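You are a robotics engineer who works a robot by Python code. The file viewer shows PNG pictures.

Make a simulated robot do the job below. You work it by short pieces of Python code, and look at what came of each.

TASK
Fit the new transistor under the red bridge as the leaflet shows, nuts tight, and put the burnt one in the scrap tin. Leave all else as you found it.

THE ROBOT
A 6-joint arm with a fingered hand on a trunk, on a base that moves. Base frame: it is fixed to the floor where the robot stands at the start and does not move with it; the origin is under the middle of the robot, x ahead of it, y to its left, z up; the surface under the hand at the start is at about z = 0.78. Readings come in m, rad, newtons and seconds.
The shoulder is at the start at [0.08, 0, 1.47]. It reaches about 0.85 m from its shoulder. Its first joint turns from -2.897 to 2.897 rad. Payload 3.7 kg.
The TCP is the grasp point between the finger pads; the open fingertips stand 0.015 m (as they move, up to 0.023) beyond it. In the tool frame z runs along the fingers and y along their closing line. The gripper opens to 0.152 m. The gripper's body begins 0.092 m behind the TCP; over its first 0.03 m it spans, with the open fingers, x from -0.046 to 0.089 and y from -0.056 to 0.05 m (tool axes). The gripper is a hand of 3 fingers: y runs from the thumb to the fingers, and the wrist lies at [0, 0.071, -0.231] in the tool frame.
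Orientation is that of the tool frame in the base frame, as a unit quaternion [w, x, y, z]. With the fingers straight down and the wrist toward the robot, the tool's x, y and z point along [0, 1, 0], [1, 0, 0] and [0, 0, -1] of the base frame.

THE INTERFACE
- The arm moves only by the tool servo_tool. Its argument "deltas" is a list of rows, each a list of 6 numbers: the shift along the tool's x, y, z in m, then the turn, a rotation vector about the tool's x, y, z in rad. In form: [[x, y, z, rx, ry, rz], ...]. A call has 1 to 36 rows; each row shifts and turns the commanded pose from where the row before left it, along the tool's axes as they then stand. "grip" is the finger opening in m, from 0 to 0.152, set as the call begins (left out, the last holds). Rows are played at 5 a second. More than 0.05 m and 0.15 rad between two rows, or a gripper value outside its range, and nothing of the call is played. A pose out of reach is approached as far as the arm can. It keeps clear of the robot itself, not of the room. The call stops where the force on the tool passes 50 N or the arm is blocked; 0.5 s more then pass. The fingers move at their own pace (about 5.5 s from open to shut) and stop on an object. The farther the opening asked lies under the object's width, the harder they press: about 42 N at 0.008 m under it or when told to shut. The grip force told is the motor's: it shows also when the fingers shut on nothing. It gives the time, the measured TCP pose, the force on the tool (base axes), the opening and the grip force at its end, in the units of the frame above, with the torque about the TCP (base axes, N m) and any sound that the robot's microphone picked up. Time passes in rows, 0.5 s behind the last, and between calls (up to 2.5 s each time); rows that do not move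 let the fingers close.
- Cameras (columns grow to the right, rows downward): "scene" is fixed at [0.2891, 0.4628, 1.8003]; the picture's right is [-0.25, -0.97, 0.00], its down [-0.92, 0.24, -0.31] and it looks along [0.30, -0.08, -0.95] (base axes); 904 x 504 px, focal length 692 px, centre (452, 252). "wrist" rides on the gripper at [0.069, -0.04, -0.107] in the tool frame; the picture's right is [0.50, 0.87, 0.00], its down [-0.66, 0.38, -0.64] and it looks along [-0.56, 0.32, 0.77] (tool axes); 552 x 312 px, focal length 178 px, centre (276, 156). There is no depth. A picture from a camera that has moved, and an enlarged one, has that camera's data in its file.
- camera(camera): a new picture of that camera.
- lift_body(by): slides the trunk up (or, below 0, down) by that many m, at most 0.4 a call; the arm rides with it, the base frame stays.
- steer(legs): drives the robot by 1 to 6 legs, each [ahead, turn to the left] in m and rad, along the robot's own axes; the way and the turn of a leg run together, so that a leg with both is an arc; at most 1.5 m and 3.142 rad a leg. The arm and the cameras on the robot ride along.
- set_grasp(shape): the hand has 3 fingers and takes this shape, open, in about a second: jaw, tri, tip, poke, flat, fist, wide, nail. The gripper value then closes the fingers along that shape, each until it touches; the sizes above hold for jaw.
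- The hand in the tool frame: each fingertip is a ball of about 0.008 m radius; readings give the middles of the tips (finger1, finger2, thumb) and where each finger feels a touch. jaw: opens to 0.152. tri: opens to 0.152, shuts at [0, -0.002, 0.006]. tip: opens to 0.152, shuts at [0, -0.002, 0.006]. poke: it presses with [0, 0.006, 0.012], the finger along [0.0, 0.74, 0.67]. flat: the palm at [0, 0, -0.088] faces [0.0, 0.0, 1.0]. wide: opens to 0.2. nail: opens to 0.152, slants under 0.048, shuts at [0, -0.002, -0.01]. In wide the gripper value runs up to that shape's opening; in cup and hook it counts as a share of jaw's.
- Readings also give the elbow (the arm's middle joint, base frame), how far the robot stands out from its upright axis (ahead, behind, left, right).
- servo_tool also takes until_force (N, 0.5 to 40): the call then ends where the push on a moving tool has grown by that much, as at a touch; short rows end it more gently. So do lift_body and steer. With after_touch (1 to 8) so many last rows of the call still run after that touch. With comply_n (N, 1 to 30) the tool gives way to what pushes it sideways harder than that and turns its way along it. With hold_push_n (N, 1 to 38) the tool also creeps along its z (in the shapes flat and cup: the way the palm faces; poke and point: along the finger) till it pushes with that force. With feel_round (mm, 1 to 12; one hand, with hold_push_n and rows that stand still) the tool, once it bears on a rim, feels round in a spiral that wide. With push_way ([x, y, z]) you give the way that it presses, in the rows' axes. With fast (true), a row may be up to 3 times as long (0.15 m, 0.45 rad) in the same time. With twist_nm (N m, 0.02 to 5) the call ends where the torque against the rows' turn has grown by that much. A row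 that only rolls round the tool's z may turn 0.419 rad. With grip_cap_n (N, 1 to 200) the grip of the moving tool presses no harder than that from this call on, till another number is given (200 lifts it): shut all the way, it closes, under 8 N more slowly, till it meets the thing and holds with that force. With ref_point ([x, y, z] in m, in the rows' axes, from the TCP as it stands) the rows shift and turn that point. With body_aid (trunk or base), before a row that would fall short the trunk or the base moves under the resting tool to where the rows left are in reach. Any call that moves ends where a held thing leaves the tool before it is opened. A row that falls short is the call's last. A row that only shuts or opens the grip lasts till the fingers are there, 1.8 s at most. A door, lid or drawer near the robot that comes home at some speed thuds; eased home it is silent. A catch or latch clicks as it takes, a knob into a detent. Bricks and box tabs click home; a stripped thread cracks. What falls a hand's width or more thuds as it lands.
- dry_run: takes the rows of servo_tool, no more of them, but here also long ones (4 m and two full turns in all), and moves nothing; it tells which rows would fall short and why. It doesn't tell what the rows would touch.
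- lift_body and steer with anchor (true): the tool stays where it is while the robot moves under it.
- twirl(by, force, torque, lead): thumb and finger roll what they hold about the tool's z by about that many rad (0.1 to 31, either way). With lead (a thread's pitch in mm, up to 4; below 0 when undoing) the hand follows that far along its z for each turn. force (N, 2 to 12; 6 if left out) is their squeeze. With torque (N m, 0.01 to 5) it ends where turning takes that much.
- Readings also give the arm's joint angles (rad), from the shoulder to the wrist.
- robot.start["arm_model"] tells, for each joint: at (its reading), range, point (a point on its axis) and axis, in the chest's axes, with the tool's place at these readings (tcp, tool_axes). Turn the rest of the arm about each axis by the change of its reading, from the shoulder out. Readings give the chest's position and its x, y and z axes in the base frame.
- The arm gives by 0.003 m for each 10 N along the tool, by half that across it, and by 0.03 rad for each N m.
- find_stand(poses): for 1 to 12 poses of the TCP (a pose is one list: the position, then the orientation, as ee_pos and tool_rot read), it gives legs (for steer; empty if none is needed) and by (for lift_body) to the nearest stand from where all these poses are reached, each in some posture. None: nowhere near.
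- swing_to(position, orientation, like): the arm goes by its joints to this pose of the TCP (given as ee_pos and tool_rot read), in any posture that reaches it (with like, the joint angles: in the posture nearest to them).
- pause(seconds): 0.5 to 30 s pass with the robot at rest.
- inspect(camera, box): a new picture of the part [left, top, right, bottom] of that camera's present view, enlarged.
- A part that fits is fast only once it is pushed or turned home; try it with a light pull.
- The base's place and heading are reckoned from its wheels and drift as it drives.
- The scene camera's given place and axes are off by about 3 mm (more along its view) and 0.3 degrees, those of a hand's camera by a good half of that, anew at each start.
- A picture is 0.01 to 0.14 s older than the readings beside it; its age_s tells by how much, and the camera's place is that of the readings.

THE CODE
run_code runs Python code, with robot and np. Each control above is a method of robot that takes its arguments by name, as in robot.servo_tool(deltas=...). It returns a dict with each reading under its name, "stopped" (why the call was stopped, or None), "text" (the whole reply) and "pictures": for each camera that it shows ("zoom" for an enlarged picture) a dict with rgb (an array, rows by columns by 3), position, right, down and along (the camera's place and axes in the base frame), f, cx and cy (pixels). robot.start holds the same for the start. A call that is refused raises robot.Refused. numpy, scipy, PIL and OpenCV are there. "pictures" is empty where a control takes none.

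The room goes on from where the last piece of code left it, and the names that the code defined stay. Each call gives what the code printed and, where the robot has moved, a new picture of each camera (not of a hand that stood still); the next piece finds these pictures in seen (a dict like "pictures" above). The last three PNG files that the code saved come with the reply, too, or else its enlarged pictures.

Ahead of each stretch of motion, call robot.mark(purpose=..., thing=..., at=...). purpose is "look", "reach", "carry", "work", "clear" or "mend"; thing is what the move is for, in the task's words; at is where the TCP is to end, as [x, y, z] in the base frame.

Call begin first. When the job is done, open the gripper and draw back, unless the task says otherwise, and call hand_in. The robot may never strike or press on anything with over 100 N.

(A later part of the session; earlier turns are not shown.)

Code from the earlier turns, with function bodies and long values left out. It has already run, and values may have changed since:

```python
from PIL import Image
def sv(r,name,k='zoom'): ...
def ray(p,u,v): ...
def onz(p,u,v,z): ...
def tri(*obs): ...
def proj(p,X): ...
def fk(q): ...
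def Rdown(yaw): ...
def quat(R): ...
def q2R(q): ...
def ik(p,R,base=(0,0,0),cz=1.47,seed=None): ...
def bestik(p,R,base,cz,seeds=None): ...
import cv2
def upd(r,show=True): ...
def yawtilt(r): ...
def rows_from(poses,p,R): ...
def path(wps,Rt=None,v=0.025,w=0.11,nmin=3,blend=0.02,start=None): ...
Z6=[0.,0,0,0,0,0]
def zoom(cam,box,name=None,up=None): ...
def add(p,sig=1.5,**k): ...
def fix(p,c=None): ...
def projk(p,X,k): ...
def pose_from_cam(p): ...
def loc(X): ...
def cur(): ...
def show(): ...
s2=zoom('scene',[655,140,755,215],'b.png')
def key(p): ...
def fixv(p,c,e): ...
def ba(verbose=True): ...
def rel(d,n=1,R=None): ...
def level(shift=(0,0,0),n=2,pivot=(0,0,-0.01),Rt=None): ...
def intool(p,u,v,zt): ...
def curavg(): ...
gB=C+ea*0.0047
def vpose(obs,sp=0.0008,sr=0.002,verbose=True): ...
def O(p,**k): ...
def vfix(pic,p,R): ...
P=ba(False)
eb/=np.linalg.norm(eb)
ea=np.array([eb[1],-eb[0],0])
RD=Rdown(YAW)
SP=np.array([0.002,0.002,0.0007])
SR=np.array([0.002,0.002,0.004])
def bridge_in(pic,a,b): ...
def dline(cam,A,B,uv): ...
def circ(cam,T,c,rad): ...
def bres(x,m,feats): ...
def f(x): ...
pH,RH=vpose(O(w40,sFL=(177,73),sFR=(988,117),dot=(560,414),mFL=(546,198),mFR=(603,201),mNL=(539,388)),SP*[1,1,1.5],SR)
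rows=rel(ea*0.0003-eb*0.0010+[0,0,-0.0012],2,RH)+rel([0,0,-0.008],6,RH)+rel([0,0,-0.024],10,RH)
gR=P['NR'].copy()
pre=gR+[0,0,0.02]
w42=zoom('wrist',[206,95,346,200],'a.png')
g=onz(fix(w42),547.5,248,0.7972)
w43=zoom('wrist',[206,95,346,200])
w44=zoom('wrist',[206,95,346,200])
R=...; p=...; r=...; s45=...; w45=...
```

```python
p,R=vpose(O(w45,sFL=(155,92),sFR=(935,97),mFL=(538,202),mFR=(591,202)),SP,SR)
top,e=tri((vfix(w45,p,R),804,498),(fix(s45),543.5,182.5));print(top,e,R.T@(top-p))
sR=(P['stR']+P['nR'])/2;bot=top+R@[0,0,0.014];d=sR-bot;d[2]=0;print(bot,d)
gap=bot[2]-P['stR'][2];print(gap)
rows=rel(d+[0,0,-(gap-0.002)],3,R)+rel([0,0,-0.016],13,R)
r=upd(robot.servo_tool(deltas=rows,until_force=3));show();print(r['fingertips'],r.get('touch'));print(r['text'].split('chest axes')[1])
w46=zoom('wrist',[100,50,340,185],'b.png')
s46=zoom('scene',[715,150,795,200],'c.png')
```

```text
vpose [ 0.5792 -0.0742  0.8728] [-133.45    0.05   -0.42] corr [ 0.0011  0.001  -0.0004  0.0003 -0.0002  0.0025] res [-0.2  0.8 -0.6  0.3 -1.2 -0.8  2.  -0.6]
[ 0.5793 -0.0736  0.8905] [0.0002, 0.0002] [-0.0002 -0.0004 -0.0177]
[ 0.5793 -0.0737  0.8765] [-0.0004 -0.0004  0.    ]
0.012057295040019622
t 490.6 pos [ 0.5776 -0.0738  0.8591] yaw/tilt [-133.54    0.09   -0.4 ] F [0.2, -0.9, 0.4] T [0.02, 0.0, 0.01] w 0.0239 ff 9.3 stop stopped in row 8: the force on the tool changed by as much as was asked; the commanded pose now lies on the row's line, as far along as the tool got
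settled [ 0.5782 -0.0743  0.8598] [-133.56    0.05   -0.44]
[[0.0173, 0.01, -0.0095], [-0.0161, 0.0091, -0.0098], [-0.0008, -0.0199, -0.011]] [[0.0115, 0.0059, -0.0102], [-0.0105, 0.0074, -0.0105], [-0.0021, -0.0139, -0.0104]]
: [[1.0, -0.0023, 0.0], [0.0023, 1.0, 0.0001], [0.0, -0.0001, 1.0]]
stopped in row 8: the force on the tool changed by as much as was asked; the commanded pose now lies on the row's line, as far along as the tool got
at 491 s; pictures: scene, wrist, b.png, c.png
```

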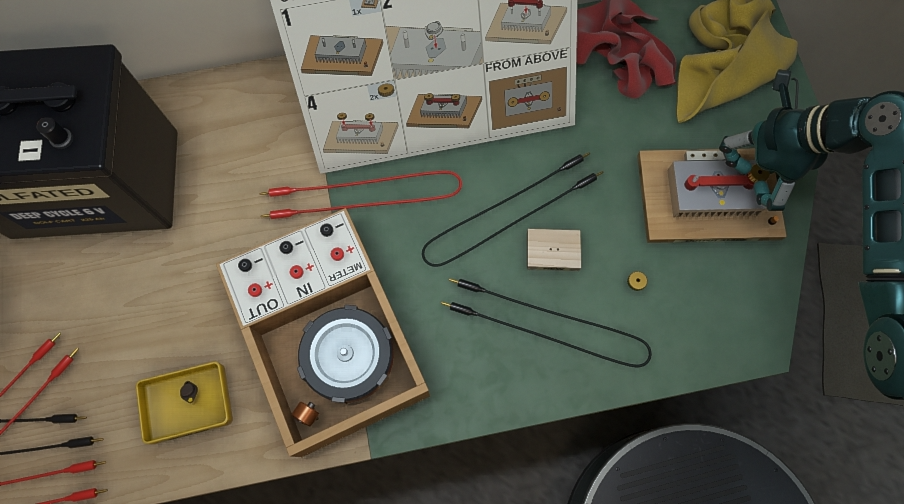

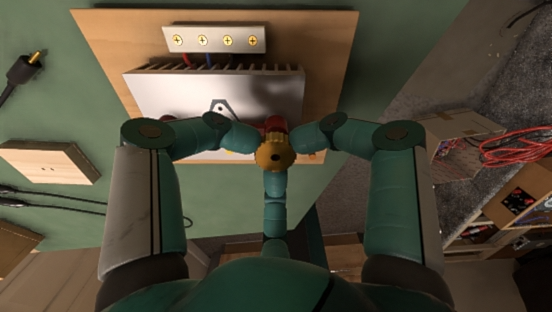

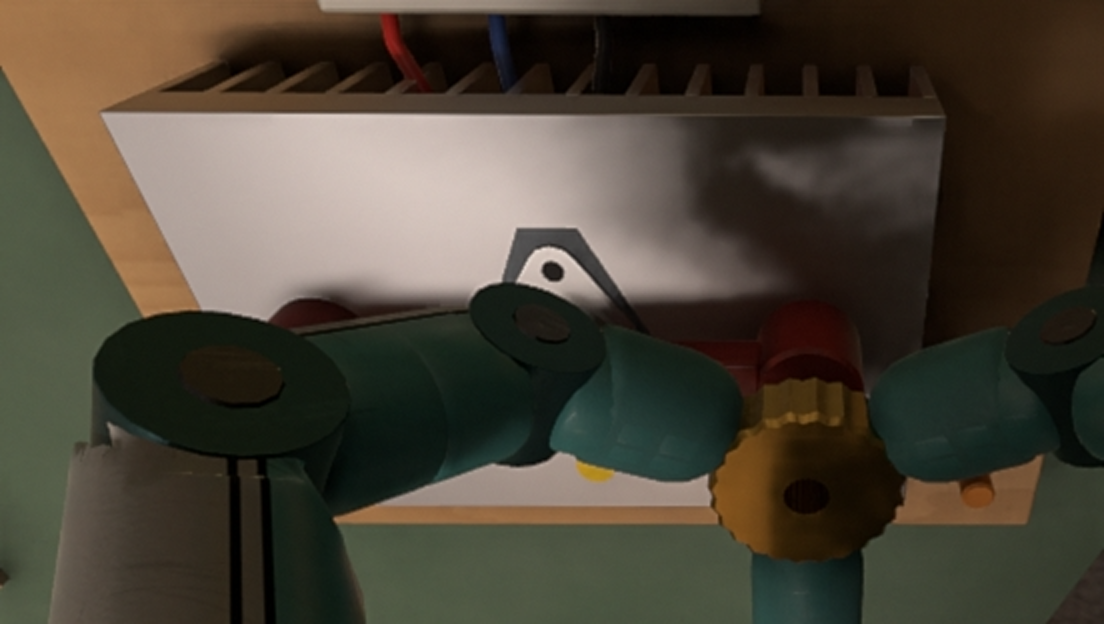

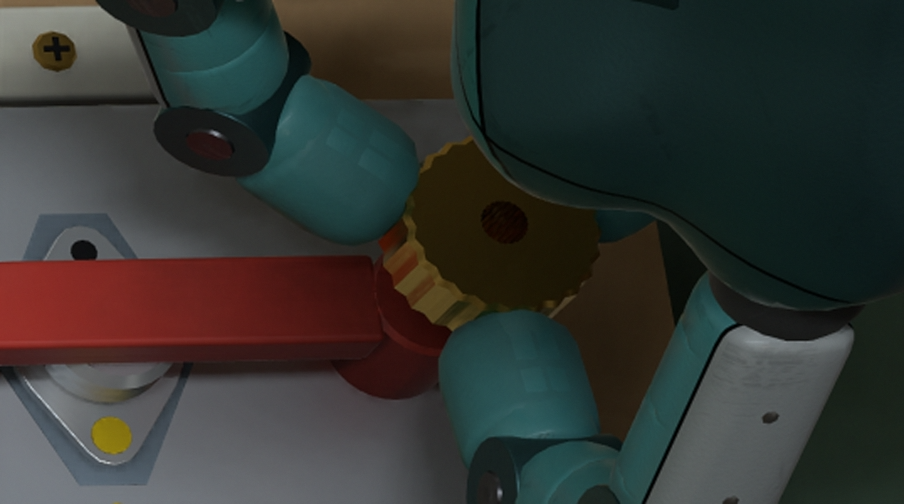

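```python
p,R=vpose(O(w46,sFL=(102,112),sFR=(945,117),mFL=(518,228),mFR=(576,229)),SP,SR)
top,e=tri((vfix(w46,p,R),806.5,496.5),(fix(s46),504.5,222));print(top,e,R.T@(top-p))
print(loc(top),loc(P['stR']),loc(P['nR']),loc(P['bR']))
print(proj(fix(s46),P['stR']+[0,0,top[2]-P['stR'][2]]),proj(fix(s46),P['nR']+[0,0,top[2]-P['nR'][2]]))
w46z=zoom('wrist',[231,112,321,180],'a.png')
print(proj(vfix(w46z,p,R),P['stR']+[0,0,top[2]-P['stR'][2]]),proj(vfix(w46z,p,R),P['bR']))
r=upd(robot.pause(seconds=1.0));print(r['text'])
```

```text
vpose [ 0.5788 -0.074   0.8598] [-133.45    0.06   -0.42] corr [ 0.0006  0.0003 -0.      0.0003 -0.0002  0.0019] res [-0.2  0.9  0.   0.5 -1.1 -0.3  1.3 -1.2]
[ 0.5791 -0.0738  0.8773] [0.0, 0.0] [ 0.0001 -0.0003 -0.0175]
[ 0.     -0.0436  0.8773] [ 0.0001 -0.0438  0.8644] [-0.0002 -0.0442  0.8664] [-0.     -0.0444  0.8521]
[506.428  220.9938] [509.1206 222.5982]
[548.5966 417.6618] [554.6511 224.5048]
t 491.6 pos [ 0.5778 -0.0739  0.8592] yaw/tilt [-133.54    0.09   -0.4 ] F [-0.4, -0.2, 0.8] T [-0.01, -0.01, 0.03] w 0.0239 ff 9.1 stop None
t: 491.6
ee_pos: [0.5778, -0.0739, 0.8592]
tool_rot: [0.003, 0.929, -0.371, 0.002]
wrist_force: [-0.4, -0.2, 0.8]
mean force: [-0.55, -0.33, -0.92]
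ft_torque: [-0.01, -0.01, 0.03]
width: 0.0239
finger_force: 9.1
shape: nail
fingertips: [[0.0173, 0.01, -0.0095], [-0.0161, 0.0091, -0.0098], [-0.0008, -0.0199, -0.011]]
touch: [[0.0123, 0.0064, -0.0096], [-0.0114, 0.0072, -0.0097], [-0.0014, -0.014, -0.0116]]
joint angles: [0.272, 0.536, 0.0, 1.297, 0.602, -1.475, 2.107]
elbow: [0.2775, -0.0528, 1.0583]
trunk travel left (down, up): [-0.693, 0.147]
robot x, y, heading: [0.0, 0.0029, 0.007]
stands out: [0.686, 0.268, 0.304, 0.304]
chest position: [-0.0004, 0.0026, 1.3318]
chest axes: [[1.0, -0.0023, -0.0001], [0.0023, 1.0, 0.0001], [0.0001, -0.0001, 1.0]]
at 492 s; pictures: scene, wrist, a.png
```

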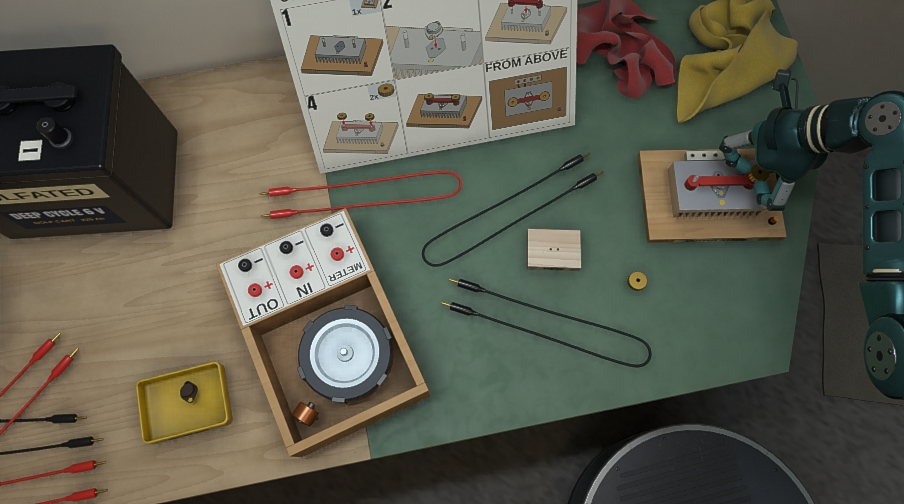

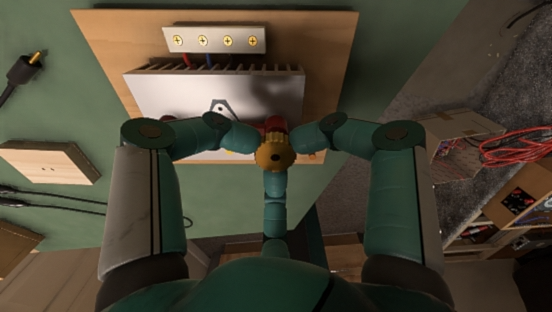

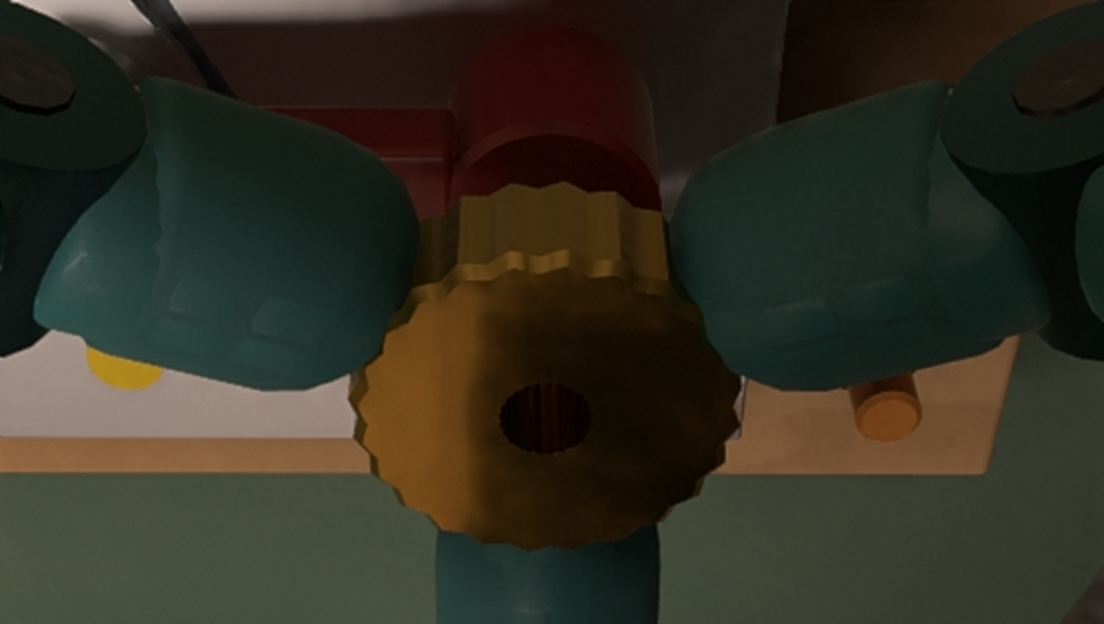

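```python
rows=rel(-eb*0.0006+[0,0,-0.0003],1,R)+rel([0,0,-0.0132],12,R)
r=upd(robot.servo_tool(deltas=rows,until_force=5));show();print(r['fingertips'],r.get('touch'));print(r['text'].split('chest axes')[1])
w47=zoom('wrist',[100,50,340,185],'b.png')
s47=zoom('scene',[715,150,795,200],'c.png')
```

```text
t 494.5 pos [ 0.579  -0.0747  0.8504] yaw/tilt [-133.54    0.19   -0.45] F [-1.8, 1.2, 1.2] T [0.01, -0.03, 0.01] w 0.0247 ff 9.0 stop stopped in row 12: the force on the tool changed by as much as was asked; the commanded pose now lies on the row's line, as far along as the tool got
settled [ 0.5786 -0.0762  0.8511] [-133.55    0.21   -0.48]
[[0.0166, 0.0093, -0.0108], [-0.0173, 0.0097, -0.0115], [-0.0008, -0.0199, -0.011]] [[0.0122, 0.0062, -0.0114], [-0.0106, 0.0071, -0.0105], [-0.0018, -0.0134, -0.0107]]
: [[1.0, -0.0022, 0.0007], [0.0022, 1.0, -0.0002], [-0.0007, 0.0002, 1.0]]
stopped in row 12: the force on the tool changed by as much as was asked; the commanded pose now lies on the row's line, as far along as the tool got
at 494 s; pictures: scene, wrist, b.png, c.png
```

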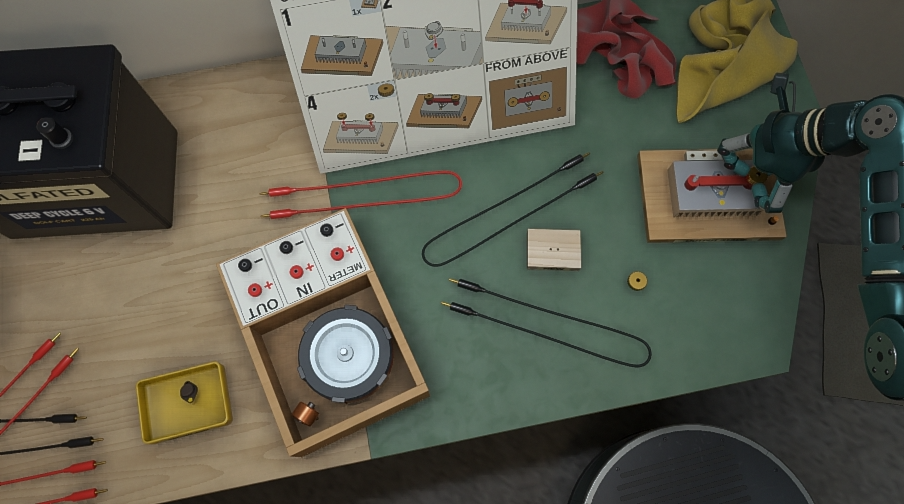

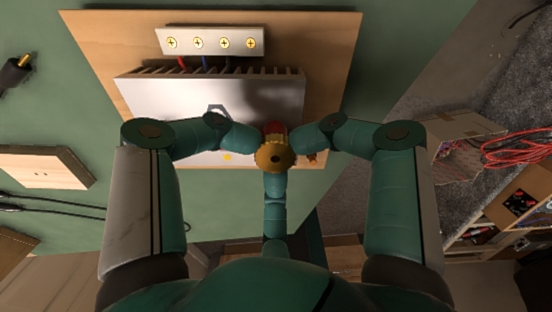

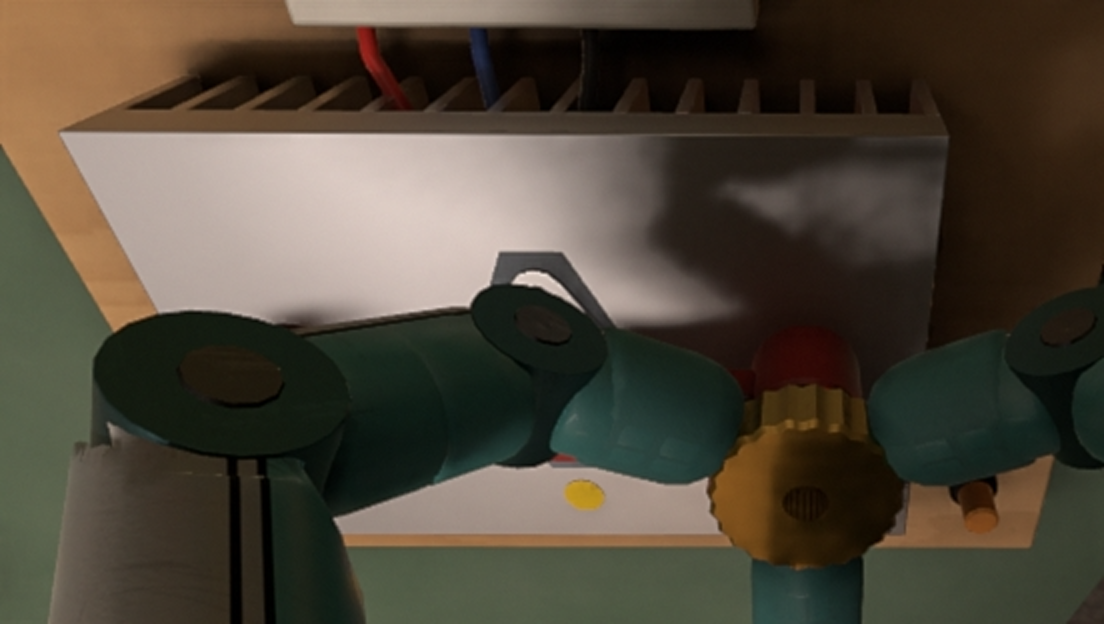

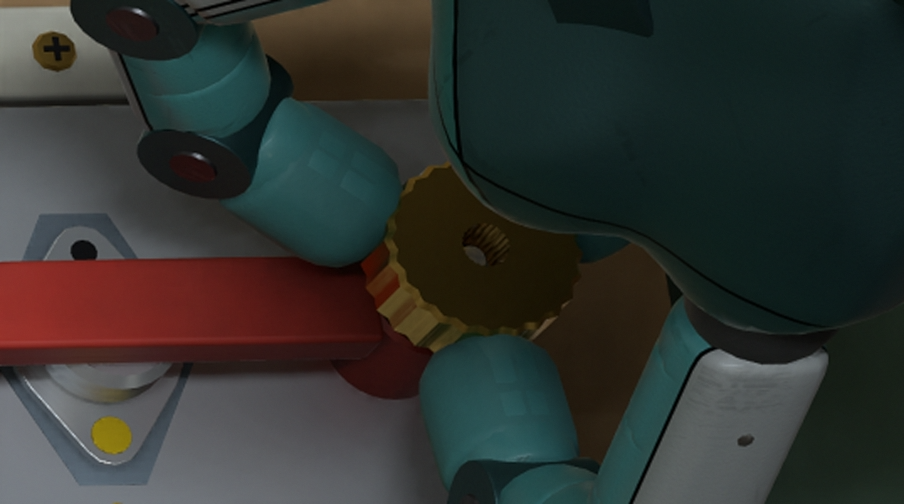

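```python
def nutz(pic,uv,axis):
    c=fix(pic);zs_=np.linspace(0.86,0.885,251)
    e=[np.linalg.norm(proj(c,[axis[0],axis[1],z])-uv) for z in zs_];i=np.argmin(e);return round(zs_[i],4),round(e[i],1)
print(nutz(s47,(486,244.5),P['nR']))
robot.mark(purpose='work',thing='right nut',at=[P['nR'][0],P['nR'][1],0.851])
r=upd(robot.twirl(by=3.14,lead=1.0,force=6,torque=0.15));print(r['text']);show()
w48=zoom('wrist',[206,95,346,200],'a.png')
s48=zoom('scene',[715,150,795,200],'c.png')
```

```text
(np.float64(0.8695), np.float64(0.6))
t 515.8 pos [ 0.5782 -0.075   0.8486] yaw/tilt [-133.54    0.19   -0.45] F [-0.2, 0.3, 0.6] T [0.0, 0.02, 0.0] w 0.0334 ff 0.0 stop None
t: 515.8
ee_pos: [0.5782, -0.075, 0.8486]
tool_rot: [0.003, 0.929, -0.371, 0.003]
wrist_force: [-0.2, 0.3, 0.6]
mean force: [-0.29, 0.09, -0.13]
ft_torque: [0.0, 0.02, 0.0]
width: 0.0334
finger_force: 0.0
shape: nail
fingertips: [[0.022, 0.0127, -0.0088], [-0.023, 0.013, -0.0094], [-0.0001, -0.0258, -0.0098]]
joint angles: [0.274, 0.532, 0.0, 1.262, 0.604, -1.443, 2.082]
elbow: [0.2755, -0.0555, 1.0558]
trunk travel left (down, up): [-0.693, 0.147]
robot x, y, heading: [0.0, 0.0029, 0.007]
stands out: [0.686, 0.268, 0.304, 0.304]
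chest position: [0.0001, 0.0034, 1.3313]
chest axes: [[1.0, -0.0023, 0.0], [0.0023, 1.0, 0.0001], [0.0, -0.0001, 1.0]]
fingers rolled: 3.142
strokes: 3
settled [ 0.5791 -0.0741  0.8494] [-133.53    0.26   -0.45]
at 516 s; pictures: scene, wrist, a.png, c.png
```

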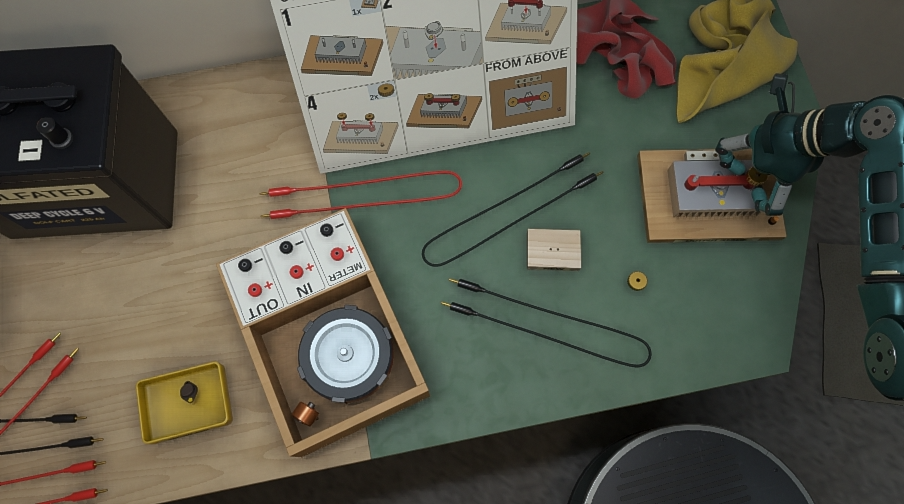

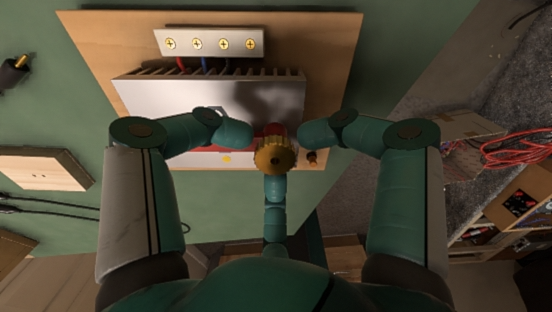

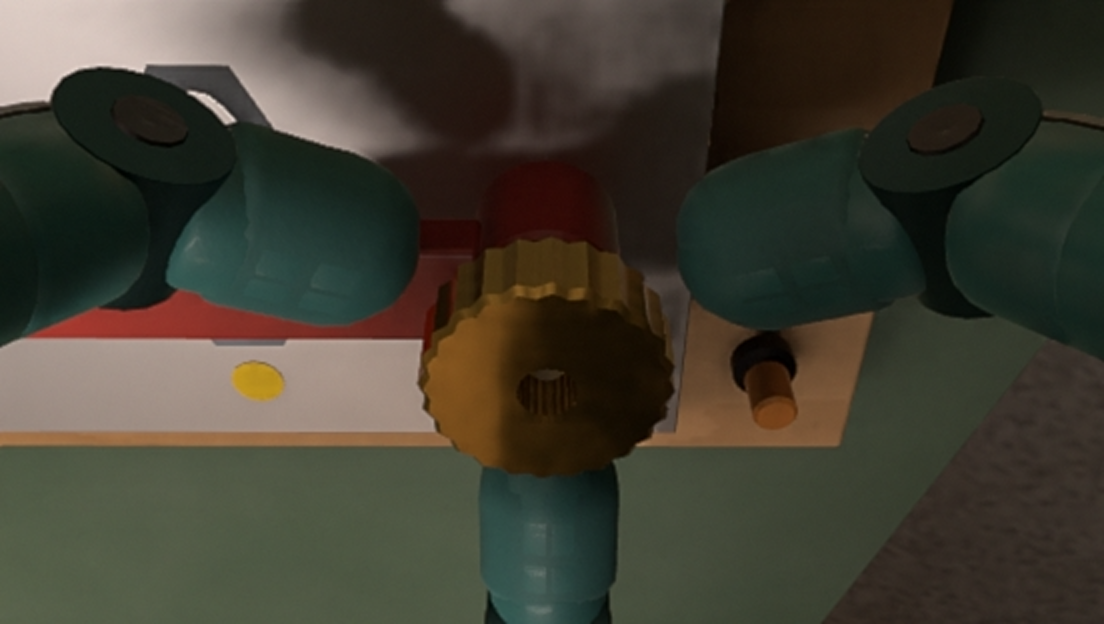

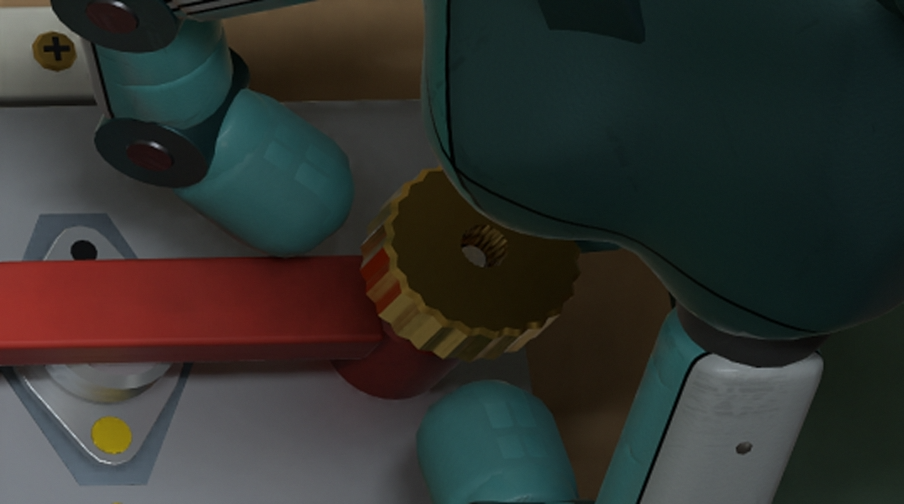

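```python
print(nutz(s48,(484.5,246),P['nR']))
r=upd(robot.servo_tool(deltas=rel(eb*0.0003+[0,0,0.0058],2)));show()
r=upd(robot.twirl(by=20,lead=1.0,force=6,torque=0.15));print(r['text'].split('chest axes')[1]);show()
w49=zoom('wrist',[206,95,346,200],'a.png')
s49=zoom('scene',[715,150,795,200],'c.png')
```

```text
(np.float64(0.869), np.float64(0.6))
t 516.5 pos [ 0.5795 -0.0763  0.857 ] yaw/tilt [-133.58    0.4    -0.53] F [-0.1, 0.3, 0.1] T [-0.01, 0.04, 0.0] w 0.0335 ff 0.0 stop None
settled [ 0.5801 -0.0769  0.8558] [-133.47    0.4    -0.62]
t 579.5 pos [ 0.5791 -0.0748  0.8494] yaw/tilt [-155.09    0.18    0.7 ] F [0.4, -0.3, 0.4] T [0.02, -0.03, 0.03] w 0.0326 ff 0.0 stop None
: [[1.0, -0.0023, 0.0], [0.0023, 1.0, 0.0], [0.0, 0.0, 1.0]]
fingers rolled: 10.821
strokes: 10
settled [ 0.5792 -0.074   0.8491] [-154.95    0.09    0.59]
at 580 s; pictures: scene, wrist, a.png, c.png
```

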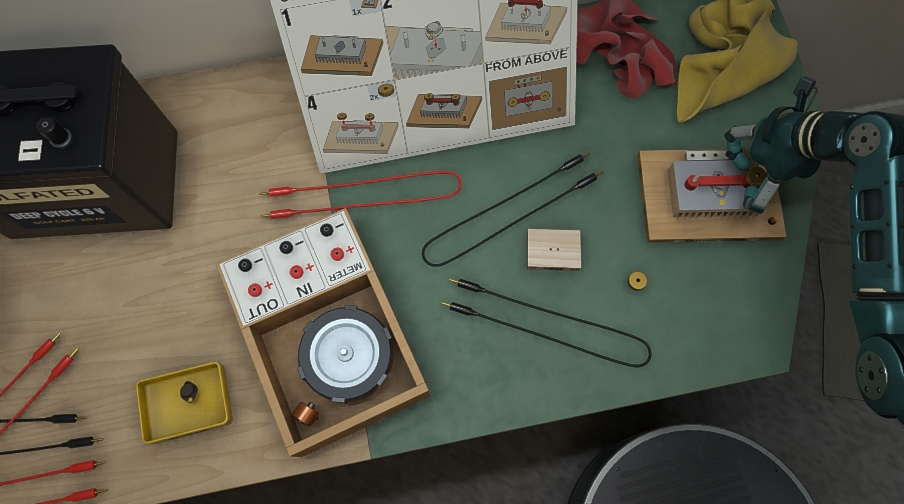

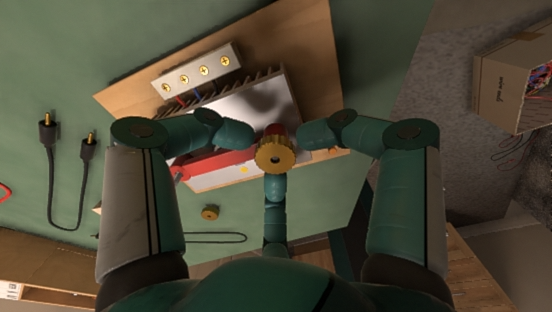

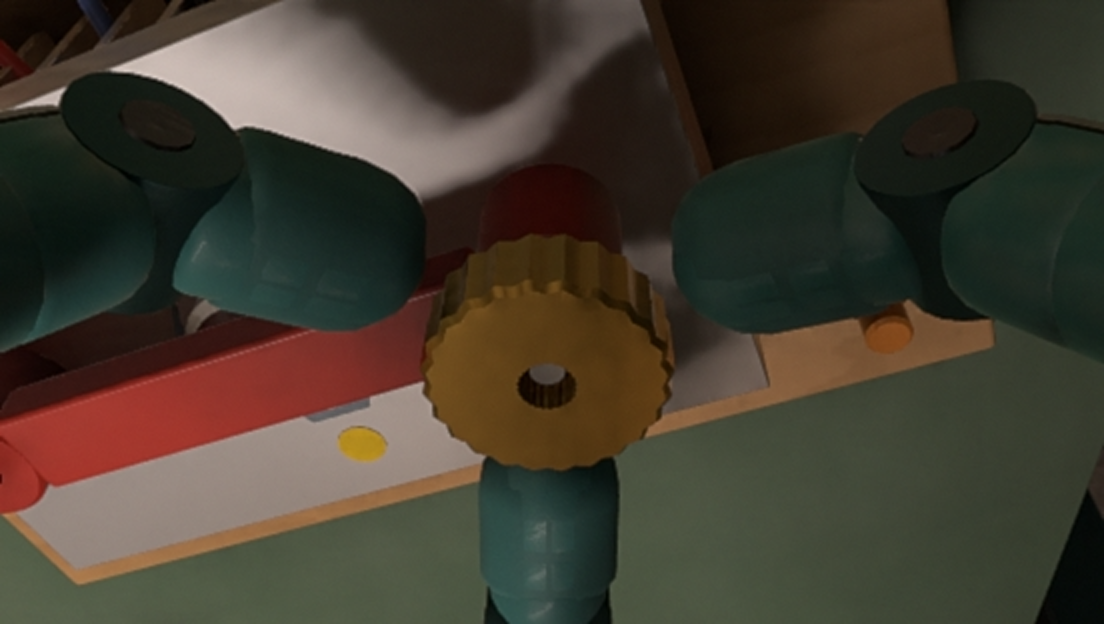

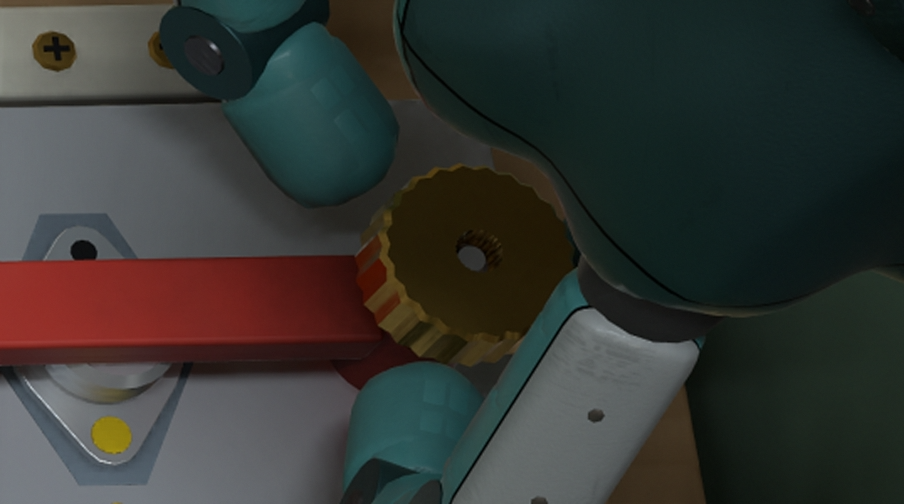

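```python
print(nutz(s49,(479,251.5),P['nR']))
r=upd(robot.servo_tool(deltas=rel([0,0,0.005],2)));show()
r=upd(robot.twirl(by=9,lead=1.0,force=8,torque=0.18));print(r['text'].split('chest axes')[1]);show()
w50=zoom('wrist',[206,95,346,200],'a.png')
s50=zoom('scene',[715,150,795,200],'c.png')
```

```text
(np.float64(0.867), np.float64(0.5))
t 580.4 pos [ 0.5787 -0.0741  0.8541] yaw/tilt [-155.09    0.12    0.61] F [0.4, -0.1, 0.0] T [-0.02, -0.02, -0.01] w 0.0328 ff 0.1 stop None
settled [ 0.5779 -0.0739  0.8534] [-155.03    0.05    0.5 ]
t 648.5 pos [ 0.5791 -0.0733  0.8471] yaw/tilt [-132.57   -1.04    1.76] F [0.6, -0.4, 0.9] T [0.01, 0.0, 0.0] w 0.0345 ff 0.2 stop the twist at the wrist rose to the torque asked for
: [[1.0, -0.0023, 0.0], [0.0023, 1.0, 0.0001], [0.0, -0.0001, 1.0]]
fingers rolled: 7.226
strokes: 10
stopped: the twist at the wrist rose to the torque asked for
settled [ 0.5787 -0.0746  0.8483] [-132.65   -1.04    1.83]
at 649 s; pictures: scene, wrist, a.png, c.png
```

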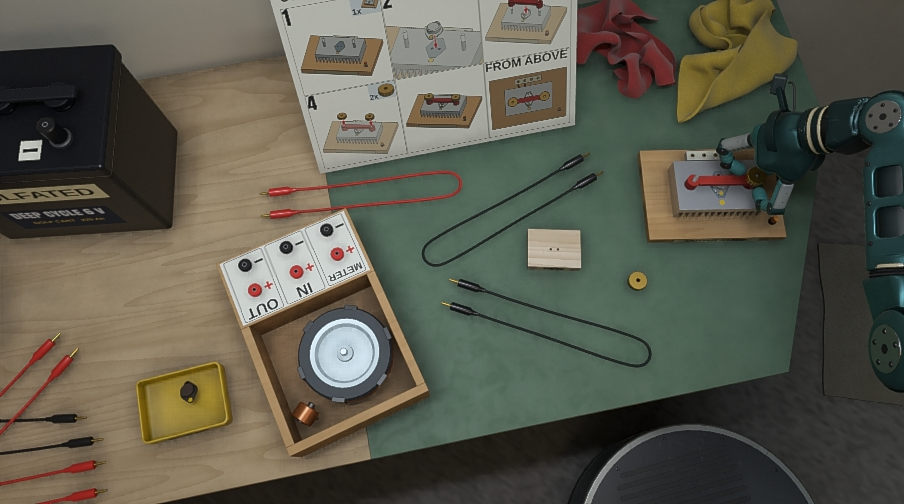

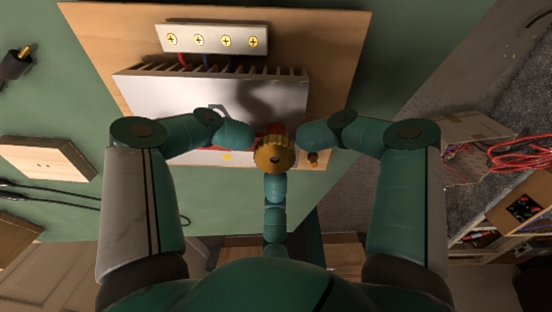

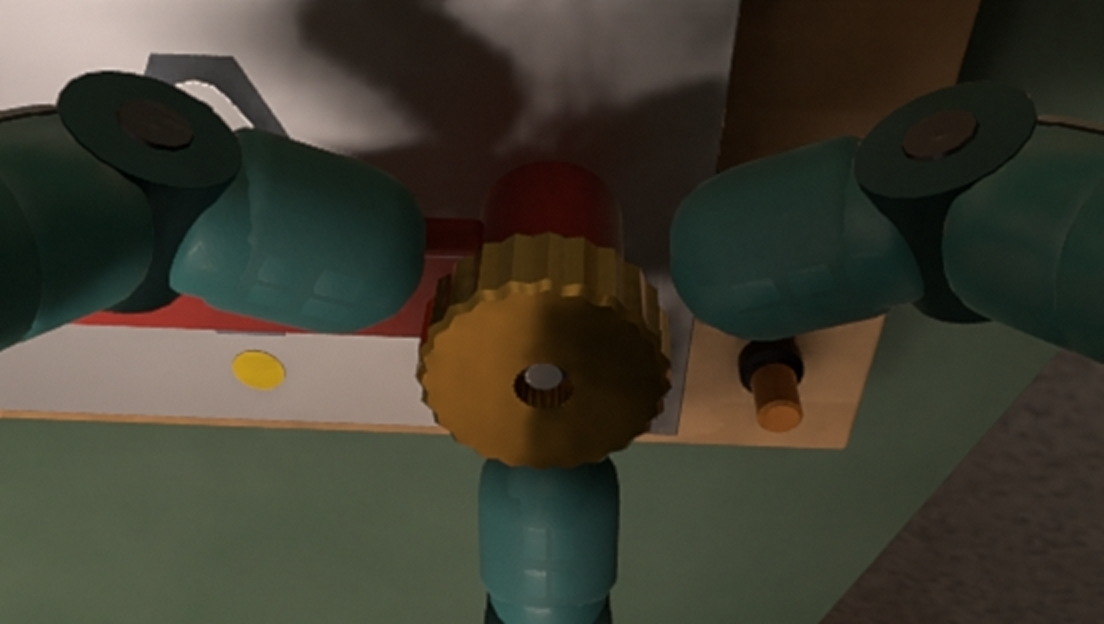

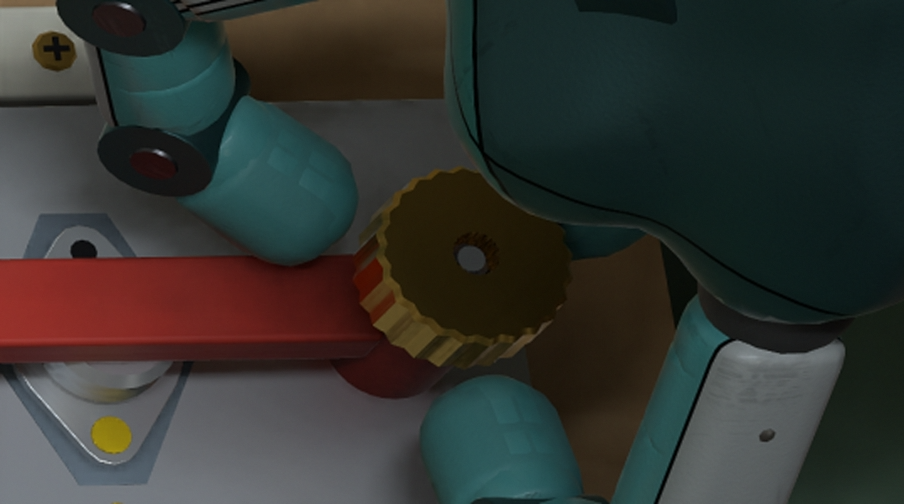

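```python
print(nutz(s50,(476,254.5),P['nR']))
s51=zoom('scene',[655,140,755,215])
def crop(p,c,h=80,k=4):
    im=p['rgb'][c[1]-h:c[1]+h,c[0]-h:c[0]+h].astype(float);im=np.clip(im*110/np.median(im[...,0]),0,255).astype('u1')
    im=cv2.resize(im,None,fx=k,fy=k,interpolation=cv2.INTER_CUBIC);im[h*k,::6]=255;im[::6,h*k]=255;return im
Image.fromarray(np.hstack([crop(s2,(805,236)),crop(s51,(805,236))])).save('a.png')
```

```text
(np.float64(0.866), np.float64(0.4))
at 649 s; pictures: a.png
```

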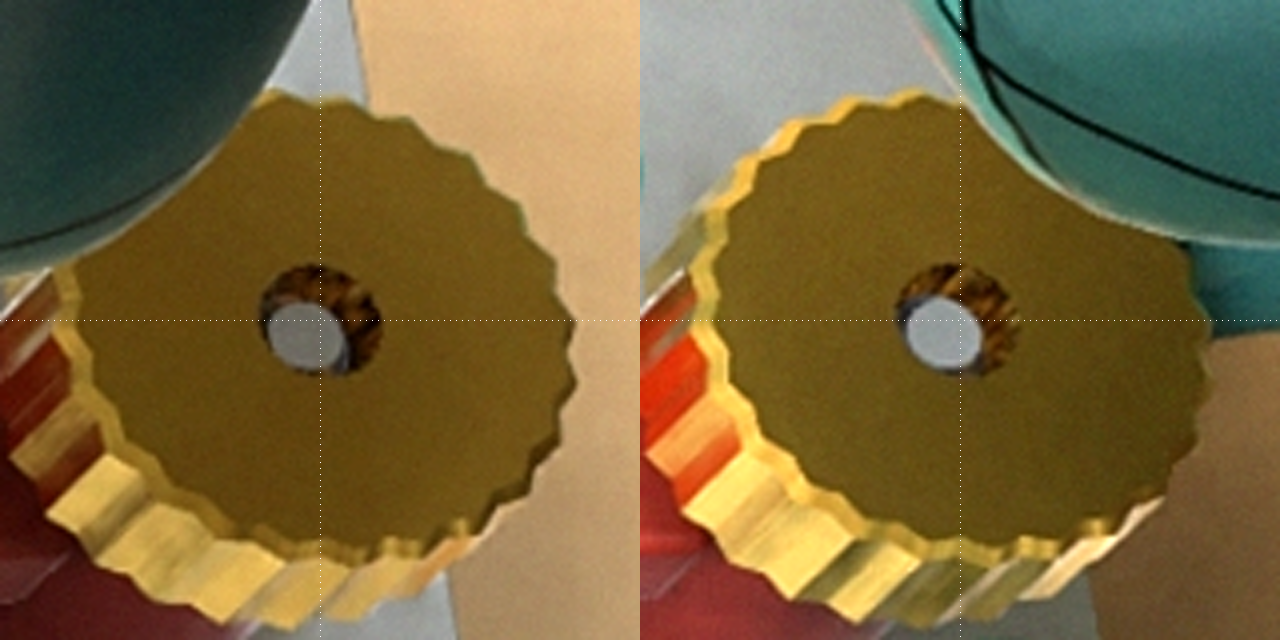

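```python
e=intool(w50,544,386,-0.018);p,R=w50['ee'];top=p+R@e;print(e,top)
r=upd(robot.servo_tool(deltas=path([top-[0,0,0.0142]],RD,nmin=3,start=(p,R))));show()
r=upd(robot.servo_tool(deltas=[Z6]*3,grip=0.016,grip_cap_n=16));show();print(r['fingertips'],r.get('touch'))
s52=zoom('scene',[655,140,755,215])
r=upd(robot.servo_tool(deltas=[[0,0,0,0,0,0.025]]*14,twist_nm=0.28));show();print(r['text'].split('chest axes')[1],r['fingertips'],r.get('touch'))
s53=zoom('scene',[655,140,755,215],'b.png')
Image.fromarray(np.hstack([crop(s52,(805,236)),crop(s53,(805,236))])).save('a.png')
```

```text
[-0.0015  0.0001 -0.018 ] [ 0.5779 -0.0742  0.8664]
t 649.6 pos [ 0.5783 -0.0738  0.8515] yaw/tilt [-133.69    0.3     0.13] F [-0.4, 0.4, 1.6] T [-0.01, 0.0, -0.03] w 0.0347 ff 0.1 stop None
settled [ 0.5768 -0.0747  0.8525] [-133.58    0.2    -0.01]
t 651.3 pos [ 0.5774 -0.0738  0.8505] yaw/tilt [-133.79    0.19    0.17] F [-0.6, 0.8, -0.2] T [0.0, 0.02, 0.04] w 0.0243 ff 11.6 stop None
settled [ 0.5765 -0.0745  0.8501] [-133.73    0.12    0.21]
[[0.0174, 0.0101, -0.0096], [-0.0164, 0.0087, -0.0102], [-0.0001, -0.021, -0.01]] [[0.0128, 0.0061, -0.0105], [-0.0108, 0.006, -0.0111], [0.0012, -0.015, -0.0103]]
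t 656.3 pos [ 0.5779 -0.075   0.85  ] yaw/tilt [-153.09    0.23   -0.28] F [-1.2, 0.5, -0.1] T [0.01, -0.06, 0.18] w 0.0234 ff 16.4 stop None
settled [ 0.5774 -0.0748  0.8516] [-153.04   -0.06   -0.27]
: [[1.0, -0.0022, -0.0004], [0.0022, 1.0, 0.0002], [0.0004, -0.0002, 1.0]] [[0.0166, 0.0103, -0.0108], [-0.0164, 0.0087, -0.0102], [-0.0001, -0.02, -0.0112]] [[0.0118, 0.0072, -0.0113], [-0.0105, 0.0058, -0.0112], [0.0003, -0.0141, -0.0116]]
at 656 s; pictures: scene, wrist, b.png, a.png
```

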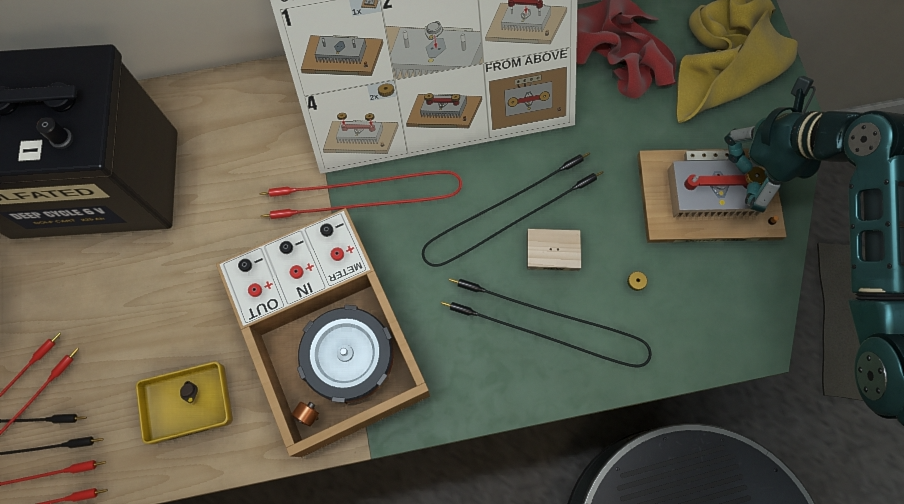

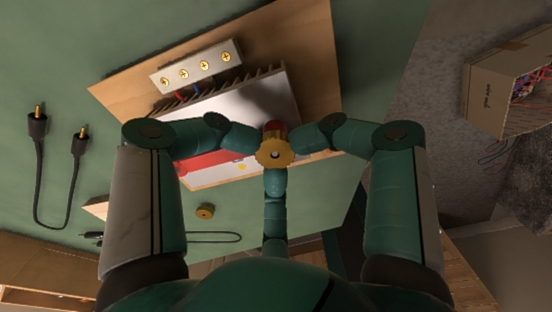

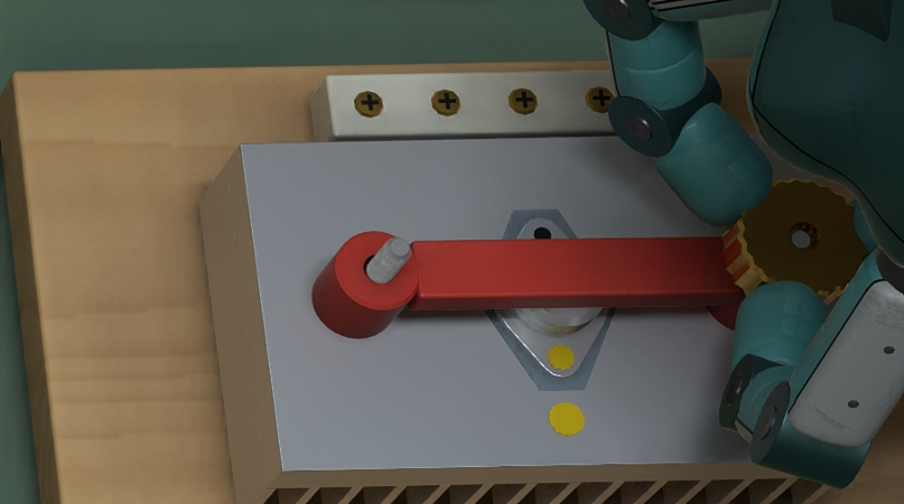

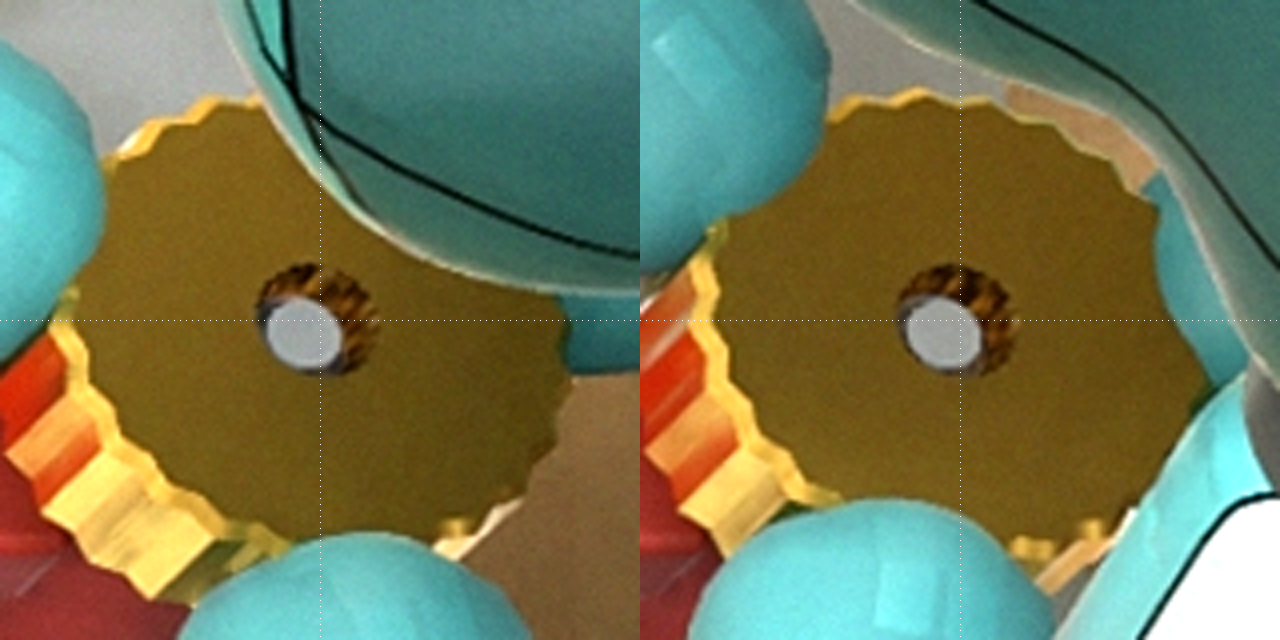

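```python
w53=zoom('wrist',[241,127,311,180])
r=upd(robot.servo_tool(deltas=[[0,0,0,0,0,0.025]]*5,twist_nm=0.14));show();print(r['text'].split('chest axes')[1],r['fingertips'],r.get('touch'))
s54=zoom('scene',[655,140,755,215])
w54=zoom('wrist',[241,127,311,180])
Image.fromarray(np.hstack([crop(s53,(805,236)),crop(s54,(805,236))])).save('a.png')
Image.fromarray(np.hstack([w53['rgb'][:,246:858],w54['rgb'][:,246:858]])).save('b.png')
```

```text
t 657.8 pos [ 0.5779 -0.0751  0.8499] yaw/tilt [-160.05    0.09   -0.07] F [0.6, 0.5, -0.1] T [0.0, 0.0, 0.3] w 0.0237 ff 16.1 stop None
settled [ 0.5777 -0.0746  0.8512] [-160.      0.07   -0.04]
: [[1.0, -0.0023, -0.0004], [0.0023, 1.0, 0.0001], [0.0004, -0.0001, 1.0]] [[0.0155, 0.0094, -0.0106], [-0.0164, 0.0087, -0.0102], [-0.0001, -0.02, -0.0112]] [[0.0108, 0.0078, -0.0112], [-0.0121, 0.0062, -0.0112], [0.0019, -0.0146, -0.0109]]
at 658 s; pictures: scene, wrist, a.png, b.png
```

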